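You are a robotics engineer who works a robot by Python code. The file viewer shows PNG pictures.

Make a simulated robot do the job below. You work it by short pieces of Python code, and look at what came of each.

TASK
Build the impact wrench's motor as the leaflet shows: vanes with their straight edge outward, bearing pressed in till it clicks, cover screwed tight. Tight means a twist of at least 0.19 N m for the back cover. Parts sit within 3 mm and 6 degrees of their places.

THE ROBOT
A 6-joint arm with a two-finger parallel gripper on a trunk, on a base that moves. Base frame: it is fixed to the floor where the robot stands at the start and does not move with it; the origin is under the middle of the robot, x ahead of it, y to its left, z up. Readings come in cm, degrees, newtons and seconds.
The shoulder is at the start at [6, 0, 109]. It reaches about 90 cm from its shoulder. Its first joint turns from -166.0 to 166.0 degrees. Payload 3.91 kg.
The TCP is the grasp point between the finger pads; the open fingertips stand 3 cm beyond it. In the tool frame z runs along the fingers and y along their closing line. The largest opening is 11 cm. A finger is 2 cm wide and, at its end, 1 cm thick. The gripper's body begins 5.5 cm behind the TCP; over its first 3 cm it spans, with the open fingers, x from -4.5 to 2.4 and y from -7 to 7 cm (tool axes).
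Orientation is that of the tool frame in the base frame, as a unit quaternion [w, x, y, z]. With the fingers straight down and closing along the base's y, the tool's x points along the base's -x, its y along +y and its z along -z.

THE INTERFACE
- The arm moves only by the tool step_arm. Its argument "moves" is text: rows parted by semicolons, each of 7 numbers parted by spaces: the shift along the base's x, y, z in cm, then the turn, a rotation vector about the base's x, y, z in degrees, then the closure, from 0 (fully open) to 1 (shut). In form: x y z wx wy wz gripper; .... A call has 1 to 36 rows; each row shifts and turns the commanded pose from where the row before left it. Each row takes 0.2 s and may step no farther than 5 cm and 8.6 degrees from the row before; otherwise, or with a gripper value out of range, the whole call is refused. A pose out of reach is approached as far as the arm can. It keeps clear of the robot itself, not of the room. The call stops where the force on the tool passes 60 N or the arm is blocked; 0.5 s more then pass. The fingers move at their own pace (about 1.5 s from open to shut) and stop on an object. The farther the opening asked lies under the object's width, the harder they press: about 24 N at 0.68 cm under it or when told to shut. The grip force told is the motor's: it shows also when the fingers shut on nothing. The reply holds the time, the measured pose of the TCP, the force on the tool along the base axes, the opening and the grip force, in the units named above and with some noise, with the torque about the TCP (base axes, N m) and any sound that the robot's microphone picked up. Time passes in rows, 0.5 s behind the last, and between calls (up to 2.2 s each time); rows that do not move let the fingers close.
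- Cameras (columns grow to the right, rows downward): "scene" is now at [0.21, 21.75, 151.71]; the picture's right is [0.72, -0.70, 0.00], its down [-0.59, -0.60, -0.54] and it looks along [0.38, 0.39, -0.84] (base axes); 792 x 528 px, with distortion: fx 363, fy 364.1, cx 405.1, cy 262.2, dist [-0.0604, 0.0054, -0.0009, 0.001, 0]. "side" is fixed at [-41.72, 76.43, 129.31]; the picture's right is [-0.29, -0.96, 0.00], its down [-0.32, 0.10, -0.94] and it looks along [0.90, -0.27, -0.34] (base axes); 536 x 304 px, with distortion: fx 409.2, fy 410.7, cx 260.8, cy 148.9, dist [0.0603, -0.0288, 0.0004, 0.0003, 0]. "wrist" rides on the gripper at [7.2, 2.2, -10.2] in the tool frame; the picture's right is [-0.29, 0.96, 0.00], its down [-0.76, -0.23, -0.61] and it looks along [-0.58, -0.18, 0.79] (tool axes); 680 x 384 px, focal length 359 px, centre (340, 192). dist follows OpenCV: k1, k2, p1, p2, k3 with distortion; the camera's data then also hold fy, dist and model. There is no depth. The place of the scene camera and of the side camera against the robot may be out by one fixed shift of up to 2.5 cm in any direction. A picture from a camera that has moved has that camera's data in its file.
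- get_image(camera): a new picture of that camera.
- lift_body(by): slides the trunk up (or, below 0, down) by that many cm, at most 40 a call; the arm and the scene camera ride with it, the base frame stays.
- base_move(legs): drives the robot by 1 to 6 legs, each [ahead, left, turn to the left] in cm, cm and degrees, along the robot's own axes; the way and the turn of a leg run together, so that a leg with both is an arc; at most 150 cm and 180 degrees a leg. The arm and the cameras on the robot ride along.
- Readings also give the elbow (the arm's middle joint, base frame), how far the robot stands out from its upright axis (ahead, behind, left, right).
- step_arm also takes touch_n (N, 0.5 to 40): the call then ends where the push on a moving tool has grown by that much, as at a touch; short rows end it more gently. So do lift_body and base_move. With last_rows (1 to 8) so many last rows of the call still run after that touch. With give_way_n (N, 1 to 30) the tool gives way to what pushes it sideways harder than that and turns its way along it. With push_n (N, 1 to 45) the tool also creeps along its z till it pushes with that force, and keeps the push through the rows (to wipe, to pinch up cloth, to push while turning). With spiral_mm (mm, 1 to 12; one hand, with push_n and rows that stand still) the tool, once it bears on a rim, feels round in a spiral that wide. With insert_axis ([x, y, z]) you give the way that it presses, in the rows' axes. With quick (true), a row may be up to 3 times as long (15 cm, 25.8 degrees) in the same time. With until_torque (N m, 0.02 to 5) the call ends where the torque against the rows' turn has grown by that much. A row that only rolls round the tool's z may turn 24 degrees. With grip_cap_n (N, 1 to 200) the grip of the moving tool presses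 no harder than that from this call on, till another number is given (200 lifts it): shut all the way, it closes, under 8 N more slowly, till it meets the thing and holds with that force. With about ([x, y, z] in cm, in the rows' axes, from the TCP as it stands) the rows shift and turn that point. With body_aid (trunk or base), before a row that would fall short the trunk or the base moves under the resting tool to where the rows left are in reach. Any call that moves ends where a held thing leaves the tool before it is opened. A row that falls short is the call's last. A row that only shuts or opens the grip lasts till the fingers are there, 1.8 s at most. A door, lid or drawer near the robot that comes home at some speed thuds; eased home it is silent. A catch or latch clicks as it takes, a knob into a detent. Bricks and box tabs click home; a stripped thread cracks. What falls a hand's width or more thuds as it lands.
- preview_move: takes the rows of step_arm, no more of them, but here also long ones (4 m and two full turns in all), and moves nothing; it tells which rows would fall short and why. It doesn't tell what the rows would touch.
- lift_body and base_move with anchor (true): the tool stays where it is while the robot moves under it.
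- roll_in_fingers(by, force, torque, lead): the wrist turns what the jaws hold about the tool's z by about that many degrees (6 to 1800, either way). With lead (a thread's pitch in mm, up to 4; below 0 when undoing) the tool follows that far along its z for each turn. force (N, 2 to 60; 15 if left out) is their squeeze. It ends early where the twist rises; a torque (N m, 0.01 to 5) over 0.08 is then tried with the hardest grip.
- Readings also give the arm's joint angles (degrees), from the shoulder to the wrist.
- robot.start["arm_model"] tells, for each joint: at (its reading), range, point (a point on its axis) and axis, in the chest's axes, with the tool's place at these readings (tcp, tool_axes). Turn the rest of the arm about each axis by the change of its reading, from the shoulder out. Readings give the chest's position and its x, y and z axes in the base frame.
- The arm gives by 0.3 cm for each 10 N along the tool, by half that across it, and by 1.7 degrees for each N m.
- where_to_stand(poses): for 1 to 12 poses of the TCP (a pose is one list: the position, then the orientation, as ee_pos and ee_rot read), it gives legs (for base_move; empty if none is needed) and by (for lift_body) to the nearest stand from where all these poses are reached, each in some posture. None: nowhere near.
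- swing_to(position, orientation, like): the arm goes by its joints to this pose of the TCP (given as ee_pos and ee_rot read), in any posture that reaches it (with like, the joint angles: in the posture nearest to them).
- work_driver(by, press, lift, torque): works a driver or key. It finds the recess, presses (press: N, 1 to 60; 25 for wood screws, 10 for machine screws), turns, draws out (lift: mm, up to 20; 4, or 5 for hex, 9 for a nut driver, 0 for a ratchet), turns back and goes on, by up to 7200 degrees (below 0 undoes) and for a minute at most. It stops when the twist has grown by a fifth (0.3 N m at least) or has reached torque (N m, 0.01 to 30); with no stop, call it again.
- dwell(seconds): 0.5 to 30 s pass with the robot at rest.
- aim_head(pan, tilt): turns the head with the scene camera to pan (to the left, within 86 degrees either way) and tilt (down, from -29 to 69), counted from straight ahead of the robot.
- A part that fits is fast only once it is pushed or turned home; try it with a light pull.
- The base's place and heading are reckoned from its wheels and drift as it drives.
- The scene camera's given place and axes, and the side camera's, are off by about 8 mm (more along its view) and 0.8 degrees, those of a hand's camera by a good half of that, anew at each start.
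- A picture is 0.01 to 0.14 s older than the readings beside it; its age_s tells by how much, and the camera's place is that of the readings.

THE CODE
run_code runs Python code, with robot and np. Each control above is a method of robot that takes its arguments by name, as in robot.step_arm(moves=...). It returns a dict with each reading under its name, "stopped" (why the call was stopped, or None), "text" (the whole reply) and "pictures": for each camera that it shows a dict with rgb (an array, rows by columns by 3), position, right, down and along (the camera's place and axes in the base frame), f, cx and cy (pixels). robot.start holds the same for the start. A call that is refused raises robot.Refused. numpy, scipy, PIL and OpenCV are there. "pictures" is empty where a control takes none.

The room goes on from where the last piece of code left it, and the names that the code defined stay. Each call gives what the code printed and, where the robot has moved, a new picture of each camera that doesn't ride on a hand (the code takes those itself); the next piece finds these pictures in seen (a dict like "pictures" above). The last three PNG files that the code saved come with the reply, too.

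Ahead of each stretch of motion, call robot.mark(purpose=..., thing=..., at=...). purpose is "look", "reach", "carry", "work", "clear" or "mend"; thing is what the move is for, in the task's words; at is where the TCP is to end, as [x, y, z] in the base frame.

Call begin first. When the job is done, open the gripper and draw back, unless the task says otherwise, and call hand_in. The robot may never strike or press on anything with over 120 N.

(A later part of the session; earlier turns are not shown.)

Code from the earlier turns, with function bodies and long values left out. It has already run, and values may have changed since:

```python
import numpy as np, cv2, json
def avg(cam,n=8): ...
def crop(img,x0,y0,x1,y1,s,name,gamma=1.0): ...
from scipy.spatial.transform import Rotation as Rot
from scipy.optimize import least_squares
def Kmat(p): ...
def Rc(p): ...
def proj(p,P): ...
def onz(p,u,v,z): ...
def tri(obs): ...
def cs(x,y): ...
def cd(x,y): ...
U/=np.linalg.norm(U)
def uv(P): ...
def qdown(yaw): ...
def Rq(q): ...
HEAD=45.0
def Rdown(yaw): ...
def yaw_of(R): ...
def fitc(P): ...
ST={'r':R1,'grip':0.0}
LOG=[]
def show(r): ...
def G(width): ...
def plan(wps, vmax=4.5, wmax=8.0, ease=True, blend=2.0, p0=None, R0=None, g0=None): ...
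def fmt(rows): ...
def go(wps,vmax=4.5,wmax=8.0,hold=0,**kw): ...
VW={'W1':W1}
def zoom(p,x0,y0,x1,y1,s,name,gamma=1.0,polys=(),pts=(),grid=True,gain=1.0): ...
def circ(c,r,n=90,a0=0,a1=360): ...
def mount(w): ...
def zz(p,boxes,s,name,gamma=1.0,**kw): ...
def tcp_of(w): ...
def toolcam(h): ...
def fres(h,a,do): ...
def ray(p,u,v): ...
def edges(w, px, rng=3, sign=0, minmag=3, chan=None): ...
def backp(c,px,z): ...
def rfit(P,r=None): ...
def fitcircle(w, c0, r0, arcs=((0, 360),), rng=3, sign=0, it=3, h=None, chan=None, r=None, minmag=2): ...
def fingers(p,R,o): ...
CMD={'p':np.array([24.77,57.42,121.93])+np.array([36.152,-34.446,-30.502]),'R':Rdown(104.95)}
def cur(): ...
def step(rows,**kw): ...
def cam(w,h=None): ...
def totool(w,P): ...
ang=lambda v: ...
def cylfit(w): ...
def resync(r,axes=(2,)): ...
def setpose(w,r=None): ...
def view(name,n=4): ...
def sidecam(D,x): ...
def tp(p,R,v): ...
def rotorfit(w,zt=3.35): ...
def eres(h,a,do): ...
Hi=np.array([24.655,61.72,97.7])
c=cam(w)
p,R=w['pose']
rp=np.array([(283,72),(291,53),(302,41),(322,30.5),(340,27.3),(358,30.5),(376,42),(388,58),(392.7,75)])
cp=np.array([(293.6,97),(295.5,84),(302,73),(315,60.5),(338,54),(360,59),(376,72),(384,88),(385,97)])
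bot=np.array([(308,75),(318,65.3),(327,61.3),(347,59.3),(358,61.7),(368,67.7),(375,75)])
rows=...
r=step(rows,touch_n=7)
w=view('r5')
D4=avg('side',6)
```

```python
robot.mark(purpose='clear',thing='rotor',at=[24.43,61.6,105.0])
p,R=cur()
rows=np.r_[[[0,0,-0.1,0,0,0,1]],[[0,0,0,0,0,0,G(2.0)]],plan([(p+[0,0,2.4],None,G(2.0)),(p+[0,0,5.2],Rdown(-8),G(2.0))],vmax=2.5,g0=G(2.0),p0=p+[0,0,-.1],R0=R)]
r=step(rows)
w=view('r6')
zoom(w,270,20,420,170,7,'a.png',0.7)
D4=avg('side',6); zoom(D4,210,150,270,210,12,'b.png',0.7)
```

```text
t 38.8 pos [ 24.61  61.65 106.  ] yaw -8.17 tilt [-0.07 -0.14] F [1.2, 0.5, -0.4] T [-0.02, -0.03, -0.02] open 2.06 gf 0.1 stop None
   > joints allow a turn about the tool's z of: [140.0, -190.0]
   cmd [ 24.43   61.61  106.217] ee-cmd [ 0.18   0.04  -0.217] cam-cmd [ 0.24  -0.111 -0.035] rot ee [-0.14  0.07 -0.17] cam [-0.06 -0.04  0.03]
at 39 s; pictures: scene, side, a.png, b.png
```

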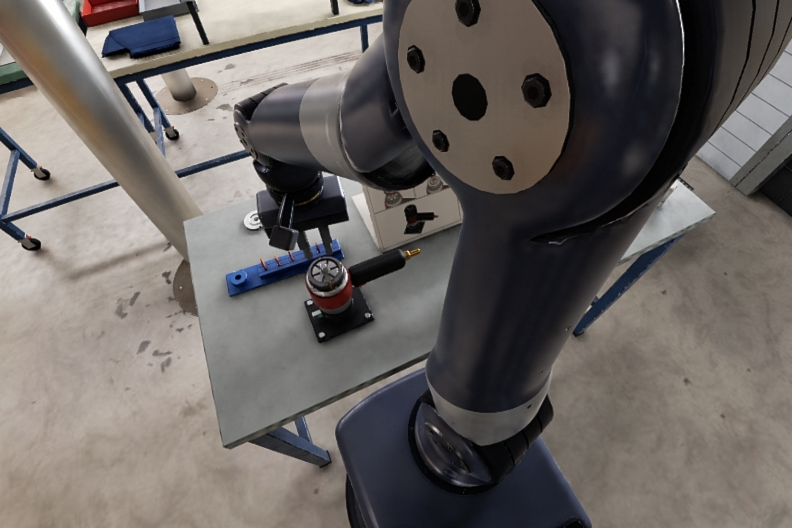

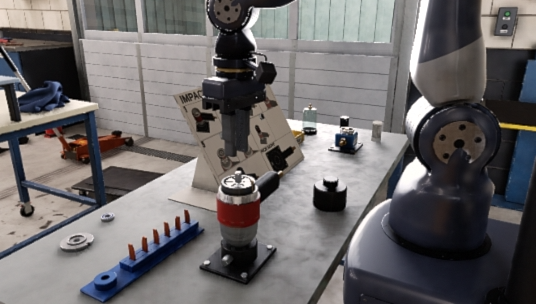

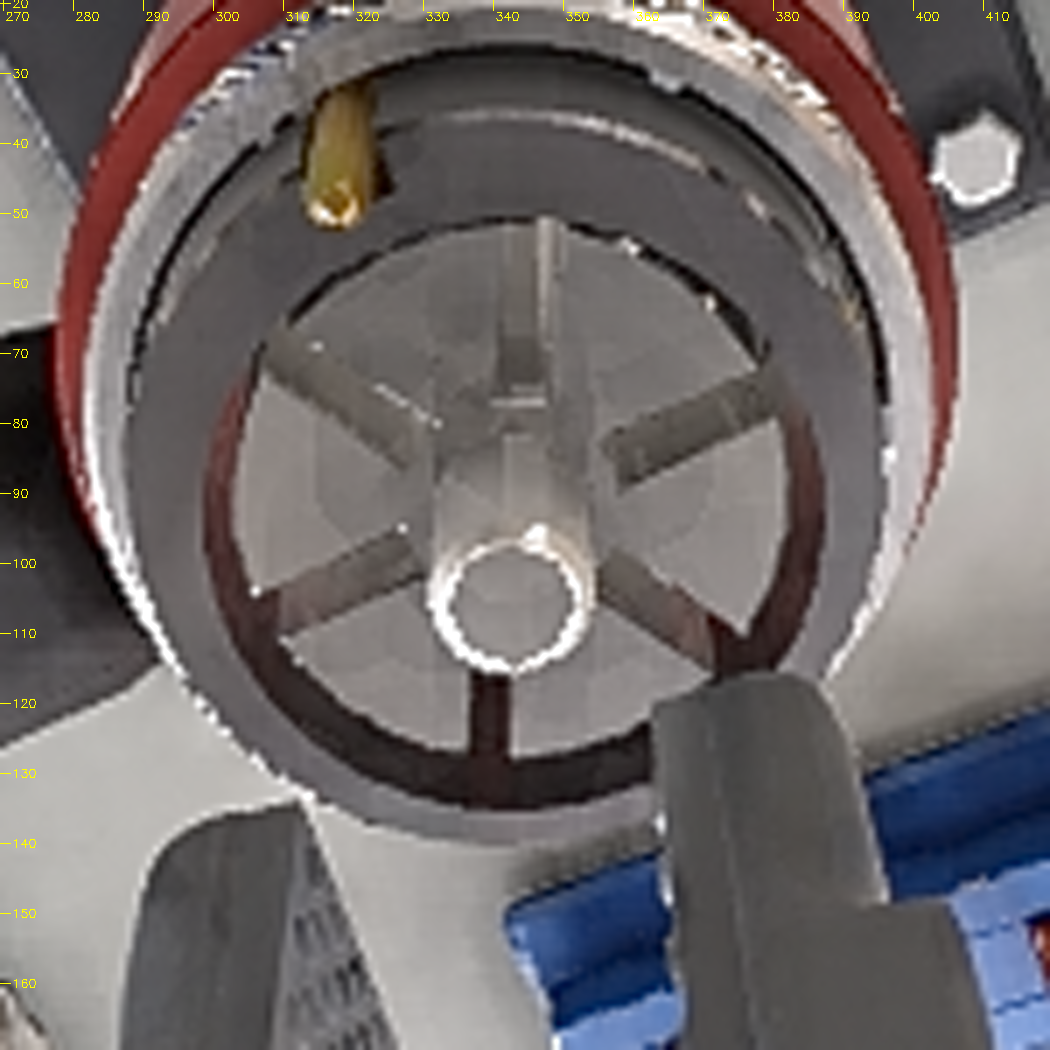

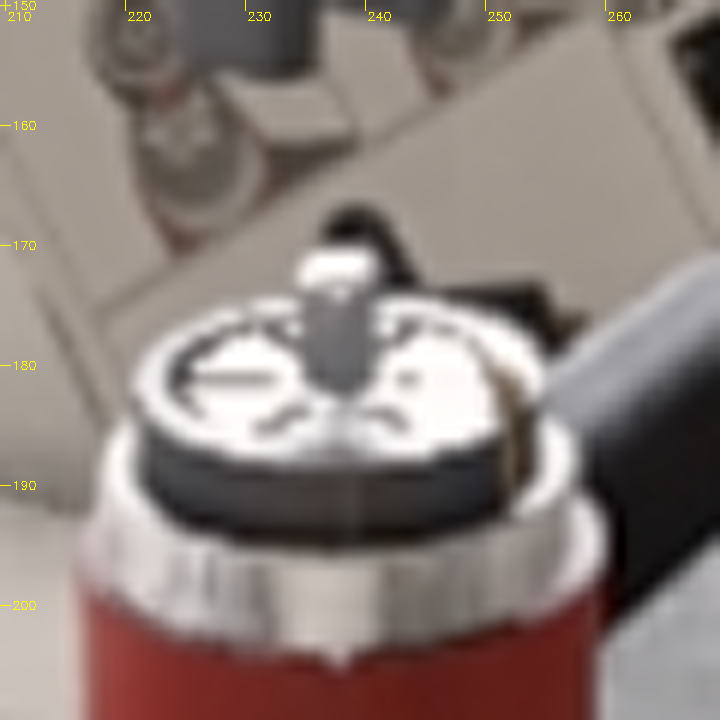

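```python
w=VW['r6']; c=cam(w)
for z in (97.5,97.7,97.9):
    ci,ri,e,E=fitcircle(w,[24.75,61.7,z],2.46,arcs=((-60,40),(70,130)),rng=3,sign=1)
    o=rfit(backp(c,np.array([(303.2,92),(304,80),(315,116),(325,124),(335,127),(343,127.3),(357,124),(379,103),(381.7,91),(381,82),(325,54.5),(365,59.5)]),z))
    cr,rr,e2,E2=fitcircle(w,[*o[0],z],o[1],arcs=((-38,8),(22,68),(82,128),(262,308)),rng=2,sign=-1)
    sl=backp(c,np.array([(342,76),(343.7,53),(356.3,85.5),(378,75.7),(354.5,101.5),(373,113.2),(337.5,127),(338.1,117),(327.5,98),(307.5,107.2),(327,84),(309,70.5)]),z)
    a=np.array([ang(q[:2]-cr[:2])-HEAD for q in sl])
    print(z,'cyl',ci,round(ri,3),'rotor',cr,round(rr,3),round(e2,4),'shaft',backp(c,[(342.2,106)],z+1.8)[0]); print((a)%60,np.linalg.norm(sl[:,:2]-cr[:2],axis=1))
zoom(w,285,35,400,145,9,'a.png',0.7,pts=np.r_[E,E2])
# vanes: top faces in r1 and h1
r1=VW['r1']; VW['h1']['pose']=(np.array([29.86,56.0,106.42]),Rot.from_rotvec([0,.13,.15],degrees=True)*VW['h1']['cmd'][1])
zoom(r1,140,65,275,145,10,'b.png',0.8)
zoom(r1,15,100,150,175,10,'c.png',0.8)
```

```text
97.5 cyl [24.718 61.614 97.5  ] 2.487 rotor [24.511 61.504 97.5  ] 2.196 0.0117 shaft [24.531 61.492 99.3  ]
[36.596 33.481 31.435 30.764 26.385 29.582 27.74  26.022 27.553 29.4   36.367 31.196] [0.909 2.123 0.855 2.137 0.885 2.186 2.175 1.529 0.904 2.186 0.965 2.164]
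97.7 cyl [24.639 61.583 97.7  ] 2.462 rotor [24.435 61.475 97.7  ] 2.173 0.0119 shaft [24.447 61.46  99.5  ]
[36.601 33.484 31.444 30.768 26.387 29.583 27.737 26.018 27.544 29.396 36.364 31.195] [0.9   2.101 0.846 2.114 0.876 2.163 2.152 1.513 0.894 2.163 0.955 2.142]
97.9 cyl [24.917 61.775 97.9  ] 2.354 rotor [24.359 61.445 97.9  ] 2.15 0.0118 shaft [24.363 61.428 99.7  ]
[36.599 33.483 31.442 30.767 26.387 29.584 27.738 26.02  27.546 29.397 36.364 31.195] [0.89  2.079 0.837 2.092 0.867 2.141 2.129 1.497 0.885 2.14  0.945 2.12 ]
at 39 s; pictures: a.png, b.png, c.png
```

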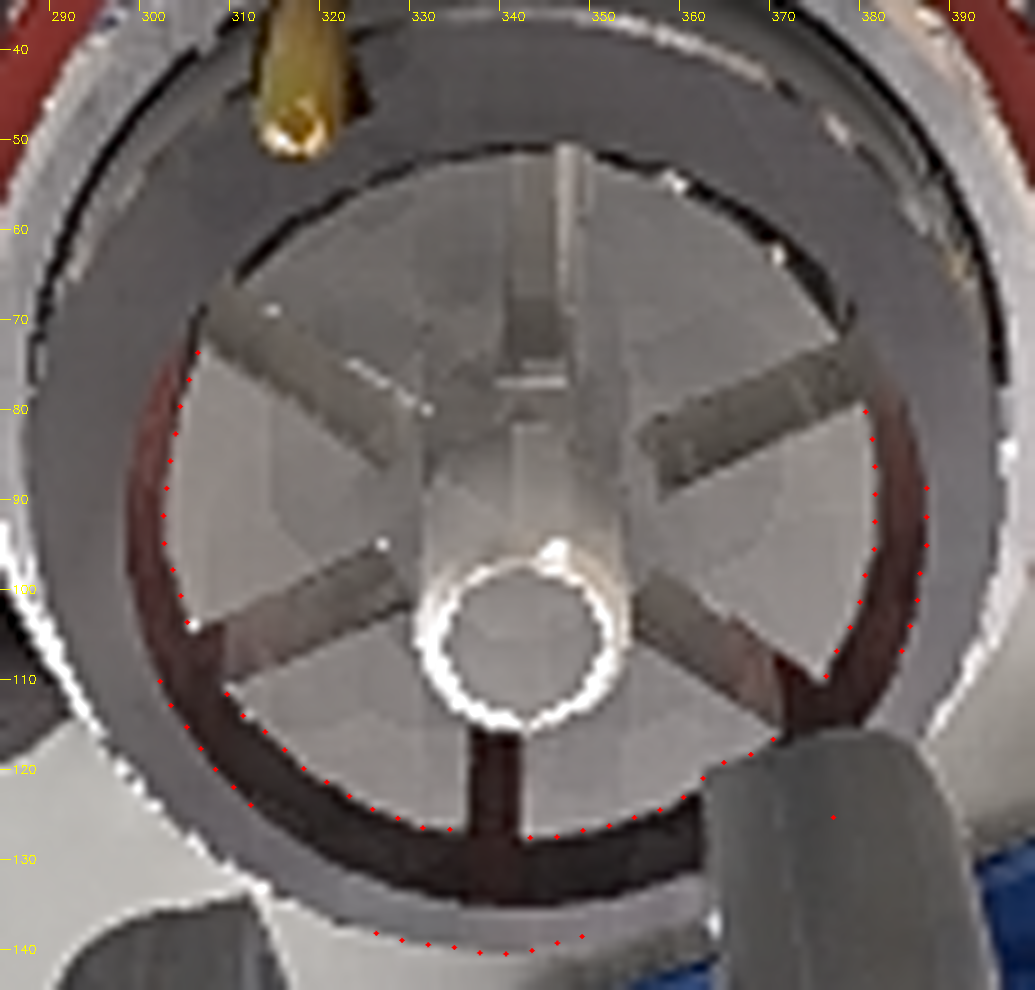

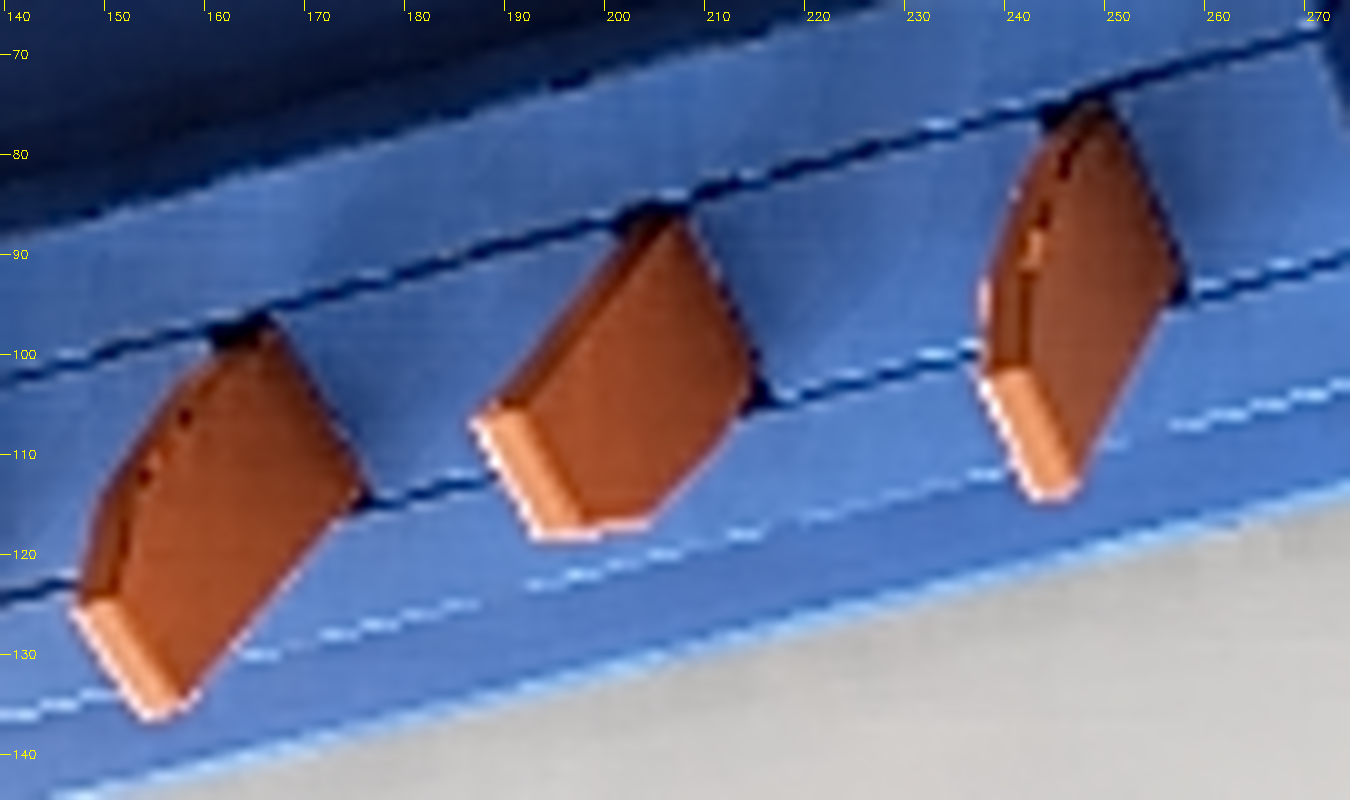

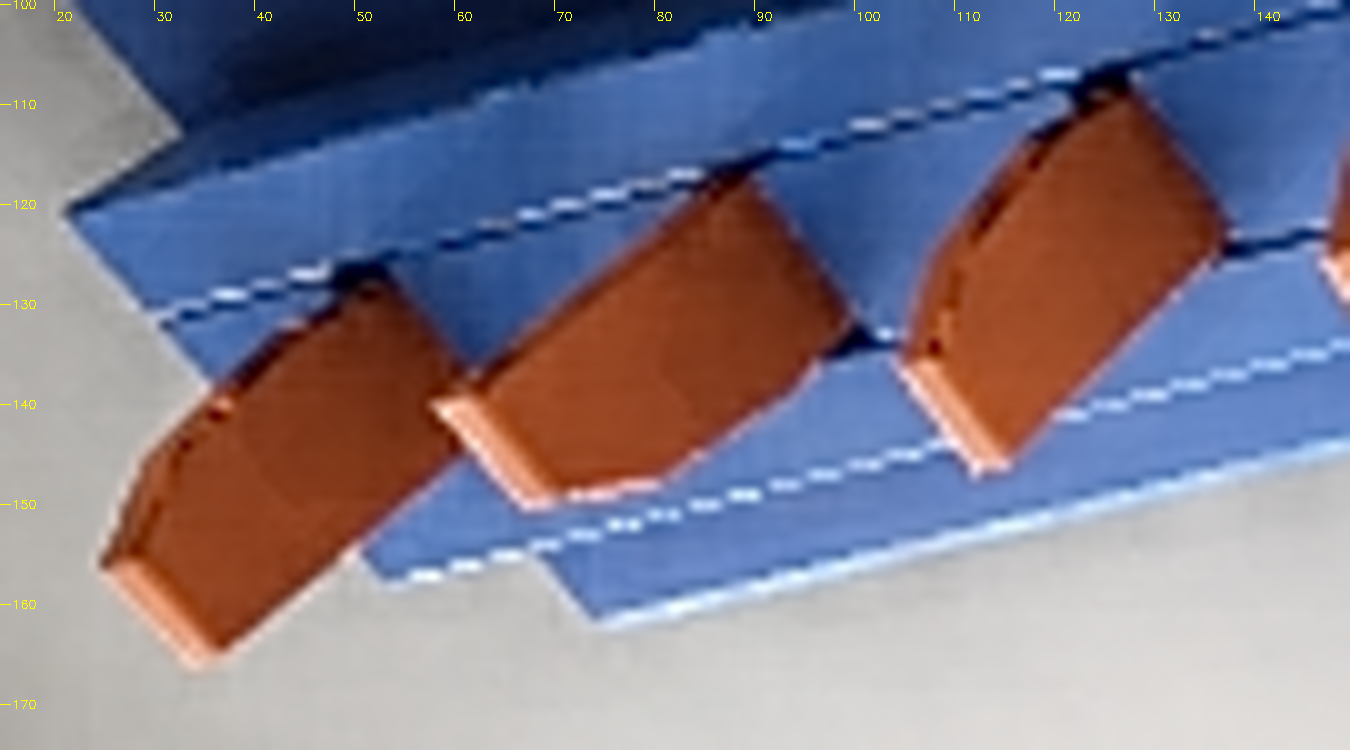

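```python
c1_,c2_=cam(VW['r1']),cam(VW['h1'])
T1={1:((240,102),(245,114.3)),2:((189.3,105.7),(195.8,118)),3:((149,125),(156,136)),4:((106.5,135.7),(113.8,146.3)),5:((60.3,139.5),(68.7,149.8)),6:((26.5,155.3),(35.5,165.5))}
T2={1:((587.8,130.3),(588,137.5)),2:((554.3,135),(554,141.5)),3:((521.5,147),(522,153.5)),4:((489.5,155.5),(490.5,161.3))}
for k in T2:
    for j in(0,1):
        X,e=tri([(c1_,*T1[k][j]),(c2_,*T2[k][j])]); print(k,j,X,uv(X),round(e[0],3))
for k,a,b in[(1,(251,75),(570.5,112.8)),(2,(207.5,85),(539.5,120.3)),(3,(166,96.3),(508.5,128))]:
    X,e=tri([(c1_,*a),(c2_,b[0]+4,b[1]-1.5)]); print('base',k,X,uv(X),round(e[0],3))
ZV=86.5
for k in T1:
    P=backp(c1_,T1[k],ZV); print(k,uv(P[0]),uv(P[1]),np.linalg.norm(P[0]-P[1]),ang(P[1]-P[0])-HEAD)
print('thick',np.linalg.norm(np.diff(backp(c1_,[(186.8,106.3),(191.8,105)],ZV),axis=0)))
# profile of vane 3 on its left face
def onplane(c,px,P0,n):
    px=np.atleast_2d(px); d=np.c_[(px[:,0]-c['cx'])/c['f'],(px[:,1]-c['cy'])/c['f'],np.ones(len(px))]@Rc(c); o=np.array(c['position'])
    return o+d*((np.array(P0)-o)@n/(d@n))[:,None]
P0=backp(c1_,[(158.3,135.3)],ZV)[0]
print(np.array([uv(q) for q in onplane(c1_,[(158.3,135.3),(151.3,124.3),(153,114),(156,108.5),(159,104.5),(163,100.5),(166,98),(176,114)],P0,U)]))
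P0=backp(c1_,[(63,139)],ZV)[0]
print(np.array([uv(q) for q in onplane(c1_,[(63,139),(71,149.3),(81,147.7),(93,140),(99.5,132),(90,117)],P0,U)]))
```

```text
1 0 [27.232 80.448 86.837] [-36.891  76.501  86.837] 0.046
1 1 [27.76  80.966 86.969] [-36.877  77.241  86.969] 0.051
2 0 [28.902 77.905 86.881] [-33.918  75.855  86.881] 0.001
2 1 [29.47  78.437 86.879] [-33.885  76.633  86.879] 0.033
3 0 [31.275 76.04  86.896] [-30.917  76.186  86.896] 0.04
3 1 [31.813 76.576 86.937] [-30.909  76.945  86.937] 0.045
4 0 [33.337 73.846 86.899] [-27.909  76.063  86.899] 0.008
4 1 [33.842 74.365 86.954] [-27.913  76.788  86.954] 0.039
base 1 [26.711 80.304 83.84 ] [-37.162  76.035  83.84 ] 0.042
base 2 [28.637 78.035 83.944] [-34.199  75.763  83.944] 0.045
base 3 [30.667 75.811 83.963] [-31.192  75.597  83.963] 0.074
1 [-36.725  76.656  86.5  ] [-36.652  77.464  86.5  ] 0.8111817897522419 -4.622098030336623
2 [-33.703  75.967  86.5  ] [-33.649  76.792  86.5  ] 0.8275860781539839 -3.191639886141175
3 [-30.605  76.348  86.5  ] [-30.562  77.143  86.5  ] 0.7961023813026794 -2.5201770102476004
4 [-27.557  76.192  86.5  ] [-27.486  76.981  86.5  ] 0.7927012797357949 -4.534511423256127
5 [-24.528  75.543  86.5  ] [-24.48   76.328  86.5  ] 0.7869384610221279 -2.933393104951193
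6 [-21.485  75.845  86.5  ] [-21.417  76.668  86.5  ] 0.8258973627198676 -4.126369193360077
thick 0.33304908055943644
[[-30.732  77.143  86.5  ]
 [-30.732  76.366  86.445]
 [-30.732  76.015  85.687]
 [-30.732  75.914  85.078]
 [-30.732  75.875  84.542]
 [-30.732  75.881  83.885]
 [-30.732  75.908  83.407]
 [-30.732  77.136  83.427]]
[[-24.721  75.565  86.5  ]
 [-24.721  76.321  86.568]
 [-24.721  76.645  85.841]
 [-24.721  76.787  84.554]
 [-24.721  76.682  83.565]
 [-24.721  75.546  83.369]]
at 39 s; pictures: none, as the robot has not moved
```

```python
def shift(a,b,box):
    x0,y0,x1,y1=box; A=a['f32'][y0:y1,x0:x1].mean(2); B=b['f32'][y0:y1,x0:x1].mean(2)
    M=np.eye(2,3,dtype=np.float32); cc,M=cv2.findTransformECC(A,B,M,cv2.MOTION_TRANSLATION,(3,100,1e-6),None,3); return M[:,2]
for i in range(3):
    r=robot.dwell(seconds=0.6); ST['r']=r
    r['cam_p'],r['cam_R']=tcp_of(robot.get_image(camera='wrist')['pictures']['wrist'])
    w=view('d%d'%i); p,R=cur()
    print(r['time'],'ee',np.array(r['ee_pos'])-p,'cam',r['cam_p']-p,(Rq(r['ee_rot'])*R.inv()).as_rotvec(degrees=True).round(2),(r['cam_R']*R.inv()).as_rotvec(degrees=True).round(2),'px',shift(VW['r6'],w,(290,30,395,112)),r['joint angles'],r['chest position'],r['contact_force'])
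# rack direction
c=cam(VW['r1'])
for px in ([(272,67.8),(140,102.5)],[(140,102.3),(30.5,132)],[(274,90),(140,124.3)]):
    P=backp(c,px,83.9); print(ang(P[1]-P[0])-HEAD+90)
for k in T1: print(k,[uv(q) for q in backp(c,T1[k],86.9)])
```

```text
39.4 ee [ 0.2    0.05  -0.247] cam [ 0.253 -0.099 -0.055] [-0.07  0.22 -0.28] [-0.06 -0.04 -0.03] px [-0.101 -0.144] [-17.1, 12.9, 0.0, 105.4, 0.1, 61.8, 25.3] [4.85, 28.02, 109.12] [0.1, 0.4, -0.4]
40.0 ee [ 0.2    0.05  -0.247] cam [ 0.253 -0.098 -0.055] [-0.07  0.22 -0.28] [-0.06 -0.04 -0.03] px [-0.059 -0.129] [-17.1, 12.9, 0.0, 105.4, 0.1, 61.8, 25.3] [4.85, 28.02, 109.12] [-1.0, 0.0, 0.0]
40.6 ee [ 0.2    0.05  -0.247] cam [ 0.253 -0.098 -0.055] [-0.07  0.22 -0.28] [-0.06 -0.04 -0.03] px [-0.075 -0.148] [-17.1, 12.9, 0.0, 105.4, 0.1, 61.8, 25.3] [4.85, 28.02, 109.12] [0.4, 0.3, -0.6]
-2.4323813102373606
-2.0428846811871892
-2.2448018987981584
1 [array([-36.891,  76.525,  86.9  ]), array([-36.82 ,  77.317,  86.9  ])]
2 [array([-33.93 ,  75.849,  86.9  ]), array([-33.877,  76.659,  86.9  ])]
3 [array([-30.893,  76.223,  86.9  ]), array([-30.851,  77.002,  86.9  ])]
4 [array([-27.905,  76.07 ,  86.9  ]), array([-27.836,  76.844,  86.9  ])]
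5 [array([-24.936,  75.434,  86.9  ]), array([-24.889,  76.204,  86.9  ])]
6 [array([-21.953,  75.73 ,  86.9  ]), array([-21.887,  76.537,  86.9  ])]
at 41 s; pictures: scene, side
```

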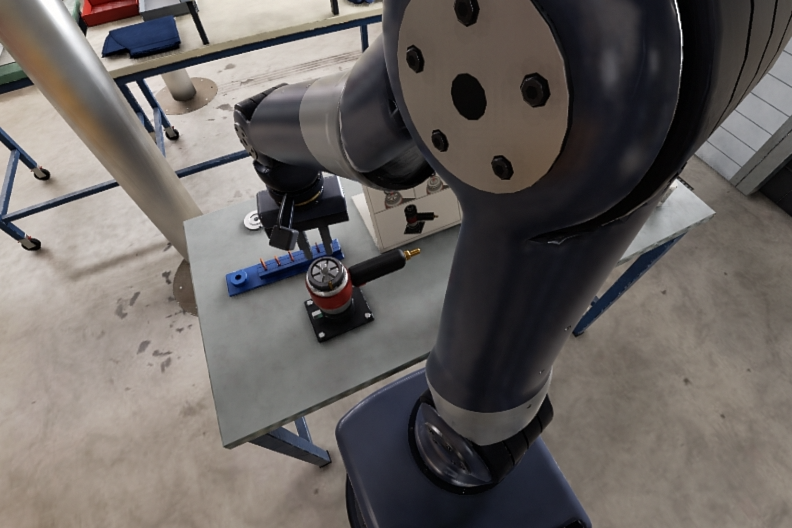

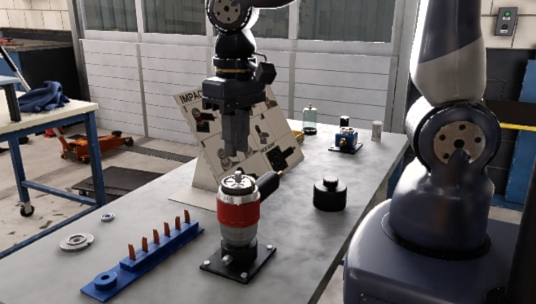

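```python
AM=robot.start['arm_model']
def fk(q):
    T=np.eye(4)
    for a0,a,pt_,ax in zip(AM['at'],q,AM['point'],AM['axis']):
        ax=np.array(ax,float)
        if np.linalg.norm(ax)==0: continue
        Rm=Rot.from_rotvec(ax/np.linalg.norm(ax)*(a-a0),degrees=True).as_matrix(); Tj=np.eye(4); Tj[:3,:3]=Rm; Tj[:3,3]=np.array(pt_)-Rm@np.array(pt_); T=T@Tj
    return T[:3,:3]@np.array(AM['tcp'])+T[:3,3], T[:3,:3]@np.array(AM['tool_axes']).T
Rb=Rot.from_euler('z',45.05,degrees=True).as_matrix()
def fkb(r):
    p,M=fk(r['joint angles']); return Rb@p+[4.92,27.83,109.03],Rot.from_matrix(Rb@M)
for r in LOG:
    if 'cmd_p' not in r: continue
    p,R=fkb(r); cp=r['cmd_p'].copy()
    if r['stopped']: cp[2]=p[2]
    print(r['time'],'fk',(p-cp).round(2),'ee',(np.array(r['ee_pos'])-cp).round(2),'cam',(r['cam_p']-cp).round(2),'chest',r['chest position'],'rot fk',(R*r['cmd_R'].inv()).as_rotvec(degrees=True).round(2),'ee',(Rq(r['ee_rot'])*r['cmd_R'].inv()).as_rotvec(degrees=True).round(2),r['robot x, y, heading'])
```

```text
11.4 fk [0.13 0.04 0.25] ee [0.1  0.02 0.19] cam [ 0.1  -0.    0.19] chest [4.96, 27.8, 108.91] rot fk [-0.03 -0.27 -0.  ] ee [-0.06 -0.22 -0.22] [4.94, 27.81, 45.0]
15.6 fk [ 0.19 -0.29  0.12] ee [ 0.07 -0.09  0.05] cam [ 0.05 -0.4   0.2 ] chest [4.83, 27.97, 108.99] rot fk [-0.07  0.21  0.12] ee [-0.04  0.11  0.11] [4.93, 27.81, 45.0]
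17.0 fk [ 0.1  -0.1   0.07] ee [0.07 0.04 0.02] cam [ 0.   -0.13  0.02] chest [4.82, 27.99, 108.99] rot fk [-0.15  0.11  0.06] ee [-0.26  0.02  0.  ] [4.94, 27.81, 45.0]
18.3 fk [ 0.31 -0.08  0.21] ee [0.15 0.06 0.25] cam [ 0.16 -0.14  0.25] chest [4.81, 28.01, 108.99] rot fk [0.06 0.09 0.01] ee [ 0.    0.   -0.04] [4.93, 27.81, 45.0]
19.5 fk [ 0.26 -0.06  0.  ] ee [ 0.21  0.05 -0.05] cam [ 0.15  0.01 -0.15] chest [4.81, 28.0, 108.98] rot fk [ 0.05 -0.37 -0.01] ee [-0.03 -0.25  0.11] [4.93, 27.8, 45.0]
22.4 fk [ 0.26 -0.1   0.  ] ee [ 0.25 -0.06 -0.16] cam [ 0.09 -0.05 -0.07] chest [4.83, 27.96, 108.99] rot fk [-0.04  0.15  0.07] ee [-0.2   0.18  0.22] [4.94, 27.8, 45.0]
24.1 fk [0.14 0.05 0.04] ee [ 0.02  0.26 -0.05] cam [0.02 0.1  0.06] chest [4.81, 27.98, 108.99] rot fk [-0.32 -0.    0.15] ee [-0.43 -0.16  0.1 ] [4.93, 27.81, 45.0]
27.3 fk [ 0.14 -0.14  0.14] ee [ 0.1  -0.02  0.03] cam [ 0.   -0.04  0.03] chest [4.89, 28.02, 108.92] rot fk [-0.31 -0.08 -0.06] ee [-0.47 -0.07  0.03] [4.93, 27.81, 45.0]
28.8 fk [ 0.13 -0.18  0.26] ee [0.16 0.03 0.08] cam [ 0.02 -0.14  0.29] chest [4.88, 28.01, 108.93] rot fk [-0.05  0.12 -0.  ] ee [-0.15  0.06  0.03] [4.93, 27.81, 45.0]
31.5 fk [ 0.14 -0.38  0.26] ee [ 0.08 -0.2   0.28] cam [-0.01 -0.29  0.12] chest [4.86, 28.03, 109.12] rot fk [ 0.2  -0.29  0.33] ee [ 0.06 -0.22  0.31] [4.93, 27.81, 45.0]
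33.5 fk [ 0.19 -0.13 -0.01] ee [ 0.14  0.01 -0.12] cam [ 0.19 -0.12 -0.01] chest [4.86, 28.04, 109.12] rot fk [ 0.12 -0.23 -0.05] ee [ 0.09 -0.33 -0.1 ] [4.93, 27.81, 45.0]
37.1 fk [ 0.14 -0.21  0.  ] ee [ 0.02  0.08 -0.09] cam [-0.   -0.08  0.06] chest [4.86, 28.04, 109.11] rot fk [ 0.13 -0.22  0.07] ee [ 0.2 -0.3 -0.1] [4.93, 27.81, 45.0]
38.8 fk [ 0.29 -0.13 -0.03] ee [ 0.18  0.04 -0.22] cam [ 0.24 -0.11 -0.03] chest [4.85, 28.02, 109.12] rot fk [-0.02  0.14 -0.1 ] ee [-0.14  0.07 -0.17] [4.93, 27.81, 45.0]
at 41 s; pictures: none, as the robot has not moved
```

```python
def setpose(w,r=None):
    r=ST['r'] if r is None else r
    pf,Rf=fkb(r); pf=pf+[-0.10,0.095,-0.035]
    Rm=Rot.concatenate([Rq(r['ee_rot']),r['cam_R'],Rf]).mean()
    w['read']=((np.array(r['ee_pos'])+r['cam_p']+pf)/3,Rm); w['pose']=w['read']; return w
def est():
    return setpose({})['read']
def step(rows,**kw):
    rows=np.atleast_2d(np.array(rows,float))
    r=robot.step_arm(moves=fmt(rows),**kw); ST['r']=r; ST['grip']=float(rows[-1,6]); LOG.append(r)
    p,R=cur()
    for q in rows: p=p+q[:3]; R=Rot.from_rotvec(q[3:6],degrees=True)*R
    CMD['p'],CMD['R']=p,R
    r['cam_p'],r['cam_R']=tcp_of(robot.get_image(camera='wrist')['pictures']['wrist']); r['cmd_p'],r['cmd_R']=p,R
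    pe,Re=est()
    print('t',r['time'],'pos',pe.round(2),'yaw %.1f'%yaw_of(Re),'dev',(pe-p).round(2),(Re*R.inv()).as_rotvec(degrees=True).round(2),'F',r['contact_force'],'T',r['wrist_torque'],'open',r['opening'],'gf',r['gripper_force'])
    known=('time','ee_pos','ee_rot','contact_force','wrist_torque','opening','gripper_force','joint angles','elbow','trunk travel','robot x','stands out','chest','head pan','joints allow')
    for l in r['text'].split('\n'):
        if not l.startswith(known): print('   >',l)
    return r
def resync(r=None,axes=(2,)):
    m=est()[0]
    for a in axes: CMD['p'][a]=m[a]
from scipy.spatial import ConvexHull
VH=4.35; VT=0.30
PROF=[(0,0.77),(0.75,1.10),(1.45,1.21),(VH/2,1.24),(VH-1.45,1.21),(VH-0.75,1.10),(VH,0.77)]
def vane_pts(hmax=None,hmin=0):
    hs=sorted(set([hmin,VH if hmax is None else hmax]+[h for h,_ in PROF if hmin<h<(hmax or VH)]))
    out=[]
    for h in hs:
        wd=np.interp(h,*zip(*PROF))
        for t in(-VT/2,VT/2): out+= [(0,t,-h),(-wd,t,-h)]
    return np.array(out)
def vane_world(P,top,outdir,tilt=(0,0)):
    Rv=Rot.from_euler('z',outdir+HEAD,degrees=True)*Rot.from_rotvec([tilt[0],tilt[1],0],degrees=True)
    return np.array(top)+Rv.apply(P)
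def silfit(w,fn,x0,sig,keep,rng=(5,2.5,1.5),chan=(1,0,-1),minmag=4):
    # fn(x)->3D hull points; keep(i,j) says whether the hull edge between vertices i,j is used
    c=cam(w); x=np.array(x0,float)
    for rg in rng:
        px=proj(c,fn(x)); hv=ConvexHull(px).vertices; cen=px[hv].mean(0); ob=[]
        for i,j in zip(hv,np.roll(hv,-1)):
            if not keep(i,j): continue
            L=np.linalg.norm(px[j]-px[i])
            if L<3: continue
            n=max(2,int(L/1.5)); s=np.linspace(1.2/L,1-1.2/L,n)[:,None]; pl=px[i]*(1-s)+px[j]*s
            t=px[j]-px[i]; out=np.sign(np.array([t[1],-t[0]])@(pl[0]-cen))
            E=edges(w,pl,rg,-out,minmag=minmag,chan=chan)
            if len(E): ob.append((i,j,E))
        def res(y):
            q=proj(c,fn(y)); o=[]
            for i,j,E in ob:
                d=(q[j]-q[i])/np.linalg.norm(q[j]-q[i]); o.append((E-q[i])@np.array([-d[1],d[0]]))
            return np.r_[np.concatenate(o)/0.7,(y-x0)/sig]
        s=least_squares(res,x,loss='soft_l1'); x=s.x
    px=proj(c,fn(x)); hv=ConvexHull(px).vertices
    return x,np.concatenate([E for _,_,E in ob]),px[np.r_[hv,hv[0]]],np.median(np.abs(s.fun))*0.7
RY=-2.25
# straight-edge top point and outward direction of each vane in the rack
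VN={}
for k,near in zip(range(1,7),(0,1,0,0,1,0)):
    P=backp(cam(VW['r1']),T1[k],86.9); VN[k]=(P[0] if near else P[1],RY+180*near)
def dirv(a): return np.array([np.cos(np.radians(a+HEAD)),np.sin(np.radians(a+HEAD)),0])
def rackfit(w,k,top0=None):
    top,od=VN[k]; top=top if top0 is None else top0; P=vane_pts(2.7)
    fn=lambda x: vane_world(P,top+x[:3],od,x[3:5])
    x,E,poly,e=silfit(w,fn,np.zeros(5),np.array([.4,.4,.12,1.5,1.5]),lambda i,j: not(P[i,2]<-2.69 and P[j,2]<-2.69))
    return top+x[:3],x[3:],E,poly,e
def approach_vane(k,wps=None):
    top,od=VN[k]; g=top-dirv(od)*0.2
    robot.mark(purpose='reach',thing='vane',at=[g[0],g[1],89.1])
    p,R=cur(); m=p+(g-p)*0.4; m[2]=max(min(p[2],104.0),103.5)
    yw=yaw_of(R); t=g.copy(); t[2]=91.2; t2=g-(g-p)*0.05; t2[2]=94
    go((wps or [])+[(m,Rdown(yw+(RY-yw)*0.4),G(1.4)),(t2,Rdown(RY),G(1.4)),(t,None,G(1.4))],vmax=4.2,wmax=8.3)
    w=view('v%d_a'%k); tp_,tl,E,poly,e=rackfit(w,k); w['vane']=tp_
    print('vane',tp_,'shift',tp_-top,'tilt',tl,'err',e,'in tool',totool(w,tp_))
    zoom(w,290,70,400,170,9,'a.png',0.8,polys=[poly],pts=E); return w
w=approach_vane(1)
```

```text
t 43.0 pos [27.89 80.59 91.36] yaw -2.2 dev [ 0.18 -0.25  0.16] [ 0.27 -0.04  0.02] F [-0.2, 0.0, 0.7] T [0.0, 0.02, -0.01] open 1.42 gf 0.0
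vane [27.727 80.889 86.988] shift [-0.127 -0.091  0.088] tilt [0.317 0.545] err 0.19843138426290233 in tool [-0.071  0.315  4.368]
at 43 s; pictures: scene, side, a.png
```

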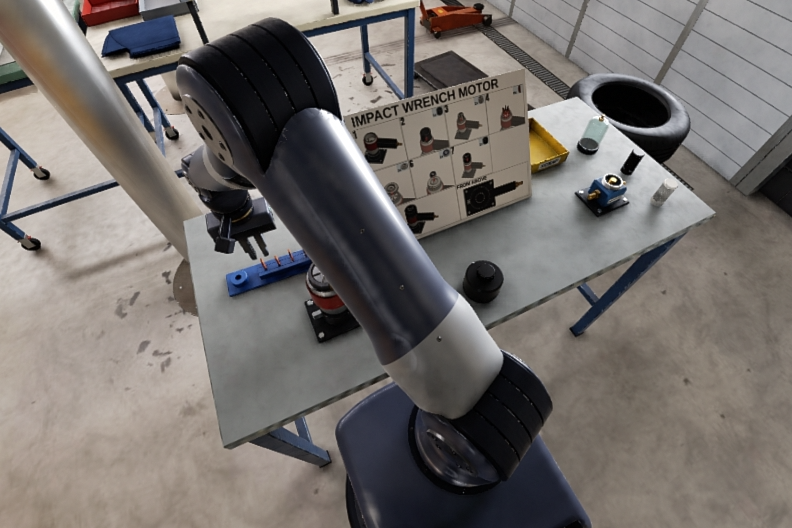

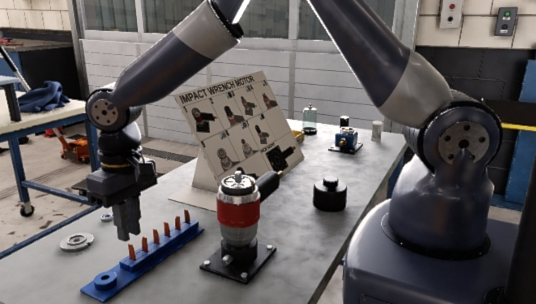

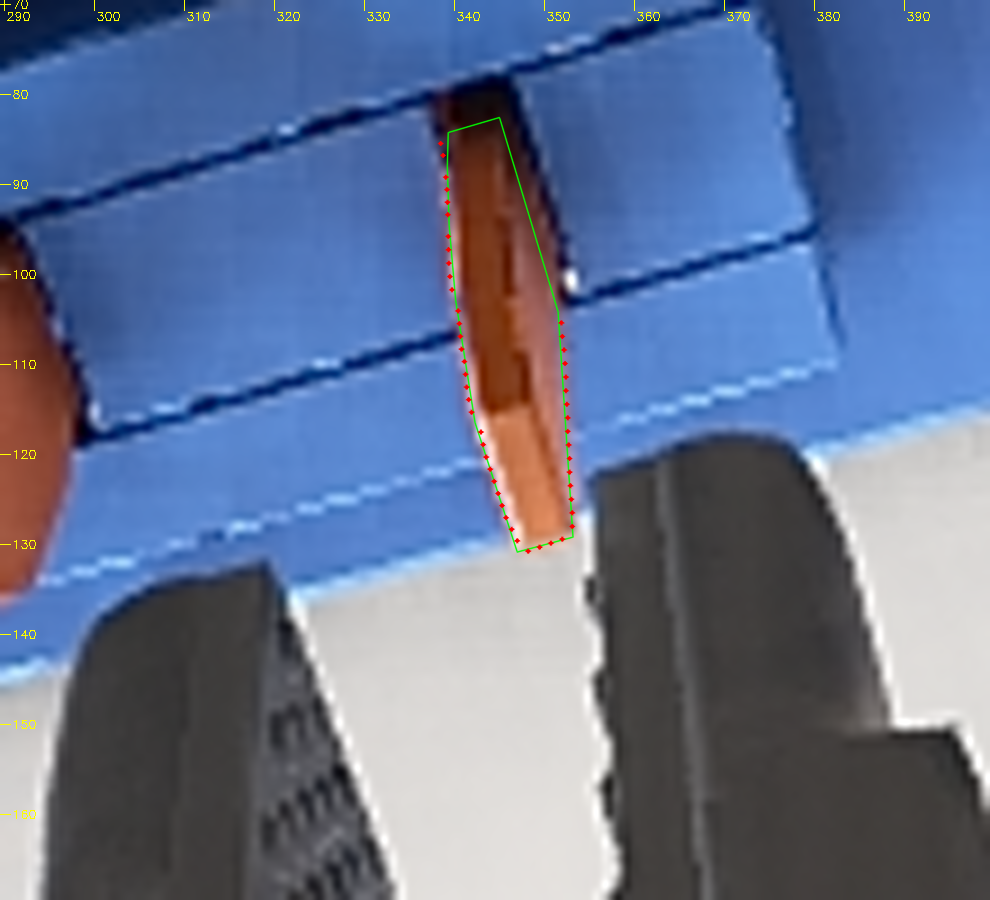

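```python
def grasp_vane(k,w,gain=1.0):
    top,od=VN[k]; near=abs(od)>90
    t=totool(w,w['vane']); want=np.array([0.2 if near else -0.2,0,2.2])
    d=w['pose'][1].apply(t-want); d[:2]*=gain; print('move',d)
    g=ST['grip']
    rows=[[d[0]*.6,d[1]*.6,d[2]*.3,0,0,0,g],[d[0]*.4,d[1]*.4,d[2]*.4,0,0,0,G(1.25)],[0,0,d[2]*.3,0,0,0,G(1.1)],[0,0,0,0,0,0,1]]
    r=step(rows); w=view('v%d_g'%k); zoom(w,290,80,400,190,8,'a.png',0.8); return w
w=grasp_vane(1,w)
D4=avg('side',6); zoom(D4,105,215,165,275,12,'b.png',0.7)
```

```text
move [-0.307  0.153 -2.168]
t 44.4 pos [27.49 80.77 88.88] yaw -2.2 dev [ 0.09 -0.23 -0.15] [-0.12  0.03  0.08] F [0.2, -0.6, 0.4] T [0.0, 0.0, -0.02] open 0.23 gf 24.4
at 44 s; pictures: scene, side, a.png, b.png
```

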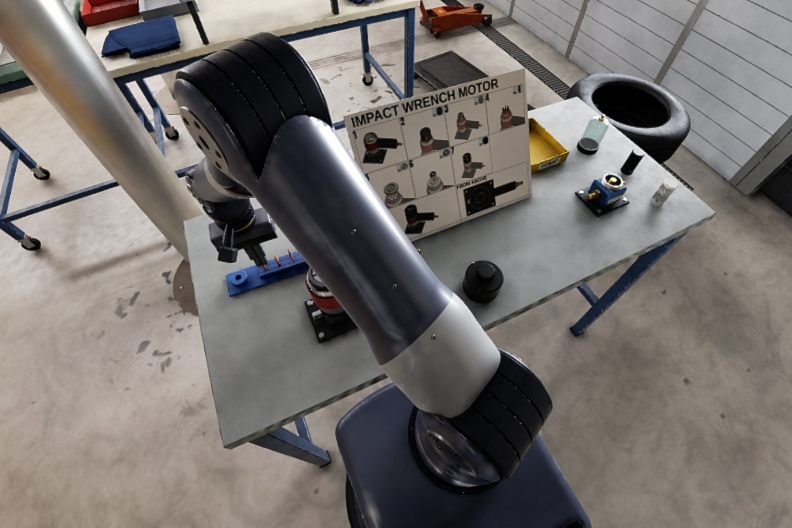

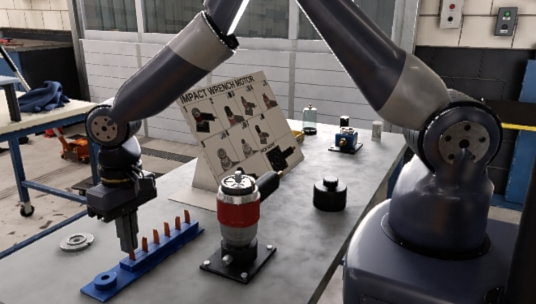

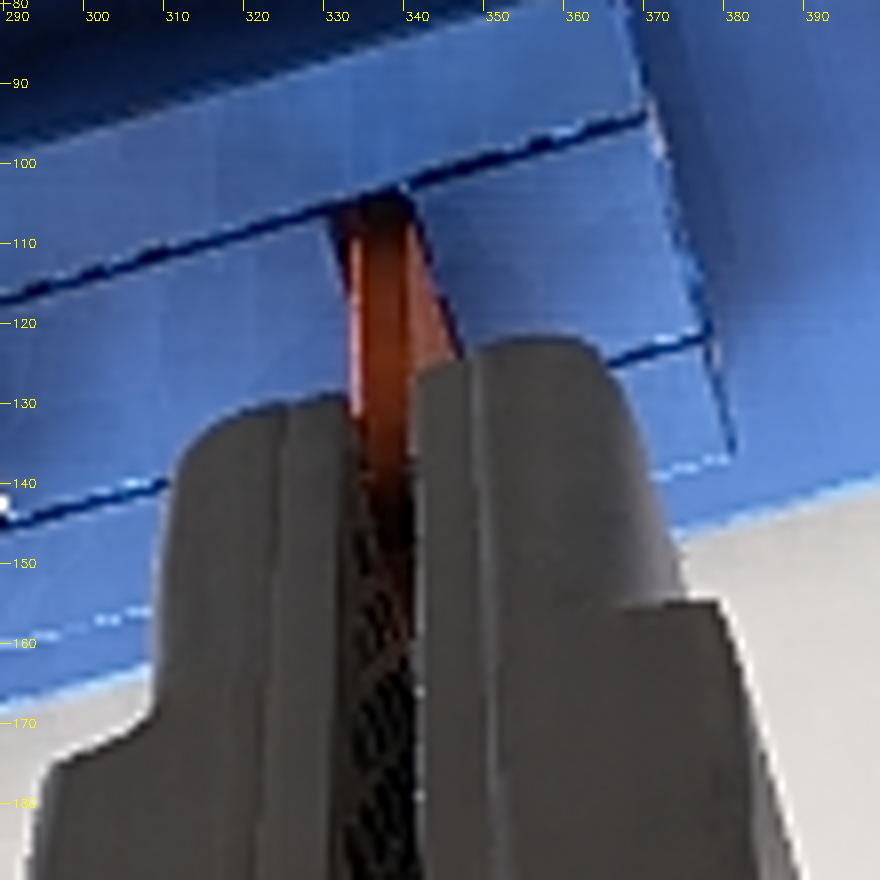

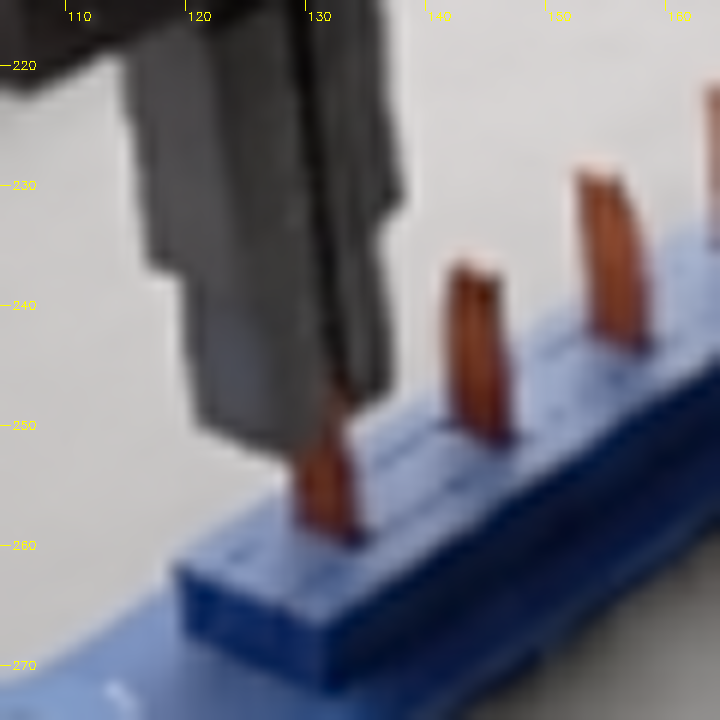

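```python
JI=[0,1,3,4,5,6]
BASEP=np.array([4.92,27.83,109.03])+[-0.10,0.095,-0.035]
def fkq(q):
    p,M=fk(q); return Rb@p+BASEP,Rot.from_matrix(Rb@M)
def ik(p,R,q0):
    q0=np.array(q0,float)
    def res(x):
        q=q0.copy(); q[JI]=x; pp,RR=fkq(q); return np.r_[pp-p,(RR*R.inv()).as_rotvec(degrees=True)*0.3]
    q=q0.copy(); q[JI]=least_squares(res,q0[JI]).x; return q
prev=None
for r in LOG:
    if 'cmd_p' not in r: continue
    cp=r['cmd_p'].copy()
    if r['stopped']: cp[2]=fkq(r['joint angles'])[0][2]
    qc=ik(cp,r['cmd_R'],r['joint angles'])
    print(r['time'],'dev',(np.array(r['joint angles'])-qc)[JI].round(2),'move',None if prev is None else (qc-prev)[JI].round(1),'stop' if r['stopped'] else '',r['contact_force'],r['trunk travel left (down, up)'])
    prev=qc
```

```text
11.4 dev [-0.14 -0.35  0.23  0.02 -0.16  0.13] move None  [0.1, -0.6, 1.1] [-53.0, 6.0]
15.6 dev [ 0.42 -0.12 -0.05  0.13  0.36 -0.6 ] move [-59.1 -45.2  34.4  -0.   10.9 166.9]  [0.2, -0.3, -3.3] [-53.0, 6.0]
17.0 dev [ 0.02  0.05 -0.13  0.03  0.26 -0.1 ] move [-13.4   3.4  -1.1   0.   -2.3  13.4]  [0.6, 0.6, -3.5] [-53.0, 6.0]
18.3 dev [ 0.38 -0.05 -0.33  0.13  0.36 -0.46] move [ 0.3  2.1  1.9 -0.  -4.   1.4]  [-0.7, 2.1, -2.8] [-53.0, 6.0]
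19.5 dev [ 0.03  0.04 -0.05 -0.37 -0.2   0.19] move [-0.1 -0.2  0.   0.   0.2  0.1] stop [-0.3, 1.2, -3.1] [-53.0, 6.0]
22.4 dev [ 0.32  0.14 -0.19  0.14  0.16 -0.48] move [-0.2  4.   1.8  0.2 -5.4  0.1] stop [1.3, -2.9, -1.3] [-53.0, 6.0]
24.1 dev [-0.14  0.35 -0.43 -0.17  0.37  0.08] move [ 0.1 -5.9 -3.4 -0.2  8.8  0. ]  [0.8, -0.2, -0.4] [-53.0, 6.0]
27.3 dev [-0.    0.   -0.22 -0.18  0.49  0.14] move [-11.9  37.5 -42.2   0.    4.7   7.3]  [-0.1, 0.1, -0.3] [-53.0, 6.0]
28.8 dev [ 0.09 -0.27  0.09  0.13  0.27 -0.16] move [-0.3  3.6  2.6 -0.  -6.2  0.3]  [-0.7, 0.8, 2.5] [-53.0, 6.0]
31.5 dev [ 0.2  -0.71  0.35 -0.17  0.04 -0.46] move [ 12.5 -44.3  36.   -0.    8.2   1.6]  [-0.2, -0.3, -3.7] [-53.0, 6.0]
33.5 dev [ 0.07 -0.04  0.15 -0.17 -0.32  0.06] move [-0.2  2.8  2.1 -0.  -4.9  0.4]  [0.7, 0.3, -4.5] [-53.0, 6.0]
37.1 dev [ 0.08 -0.21  0.28 -0.17 -0.29 -0.05] move [ 0.1  4.8  4.  -0.  -8.7 -0.1] stop [-0.2, 0.0, -4.5] [-53.0, 6.0]
38.8 dev [ 0.38  0.19 -0.09  0.13 -0.01 -0.35] move [-0.  -5.7 -4.1  0.   9.8 -6.3]  [1.2, 0.5, -0.4] [-53.0, 6.0]
43.0 dev [ 0.34 -0.51  0.68  0.13 -0.39 -0.46] move [ -6.6  39.2 -31.3  -0.   -7.9   0.8]  [-0.2, 0.0, 0.7] [-53.0, 6.0]
44.4 dev [ 0.21 -0.15  0.41  0.03 -0.17 -0.23] move [-0.4  2.3  0.1 -0.  -2.4  0.4]  [0.2, -0.6, 0.4] [-53.0, 6.0]
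at 44 s; pictures: none, as the robot has not moved
```

```python
RC=np.array([24.47,61.52,97.67]); SLOT0=30.3
DEV=np.array([0.12,-0.08,0.03])
def carry_vane(k,d,zt=104.55,xs=None):
    top,od=VN[k]; near=abs(od)>90
    yw=d+(180 if near else 0); yw=(yw+180)%360-180
    xs=0.2 if xs is None else xs
    t=RC+dirv(d)*(2.1-xs)-DEV; t[2]=zt
    robot.mark(purpose='carry',thing='vane',at=[t[0],t[1],101.2])
    p,R=cur(); p1=p+[0,0,2.2]
    a=plan([(p1,None,1)],vmax=1.1,ease=False)
    m1=p+(t-p)*0.15; m1[2]=97.5; m2=p+(t-p)*0.55; m2[2]=105.3; m3=t.copy(); m3[2]=zt+1.6
    b=plan([(m1,Rdown(RY+(yw-RY)*.3),1),(m2,Rdown(RY+(yw-RY)*.72),1),(m3,Rdown(yw),1)],vmax=4.0,wmax=8.3,p0=p1,R0=R,g0=1)
    step(np.r_[a,b,[[0,0,-1.0,0,0,0,1],[0,0,-0.6,0,0,0,1]]])
    return view('v%d_s0'%k)
w=carry_vane(1,SLOT0)
zoom(w,275,5,415,145,8,'a.png',0.7)
D4=avg('side',6); zoom(D4,205,145,265,205,12,'b.png',0.7)
```

```text
t 48.1 pos [ 24.93  63.47 104.52] yaw 30.3 dev [ 0.1   0.03 -0.03] [ 0.19 -0.09  0.05] F [-0.7, -0.5, -0.5] T [-0.01, -0.02, 0.04] open 0.23 gf 24.0
at 48 s; pictures: scene, side, a.png, b.png
```

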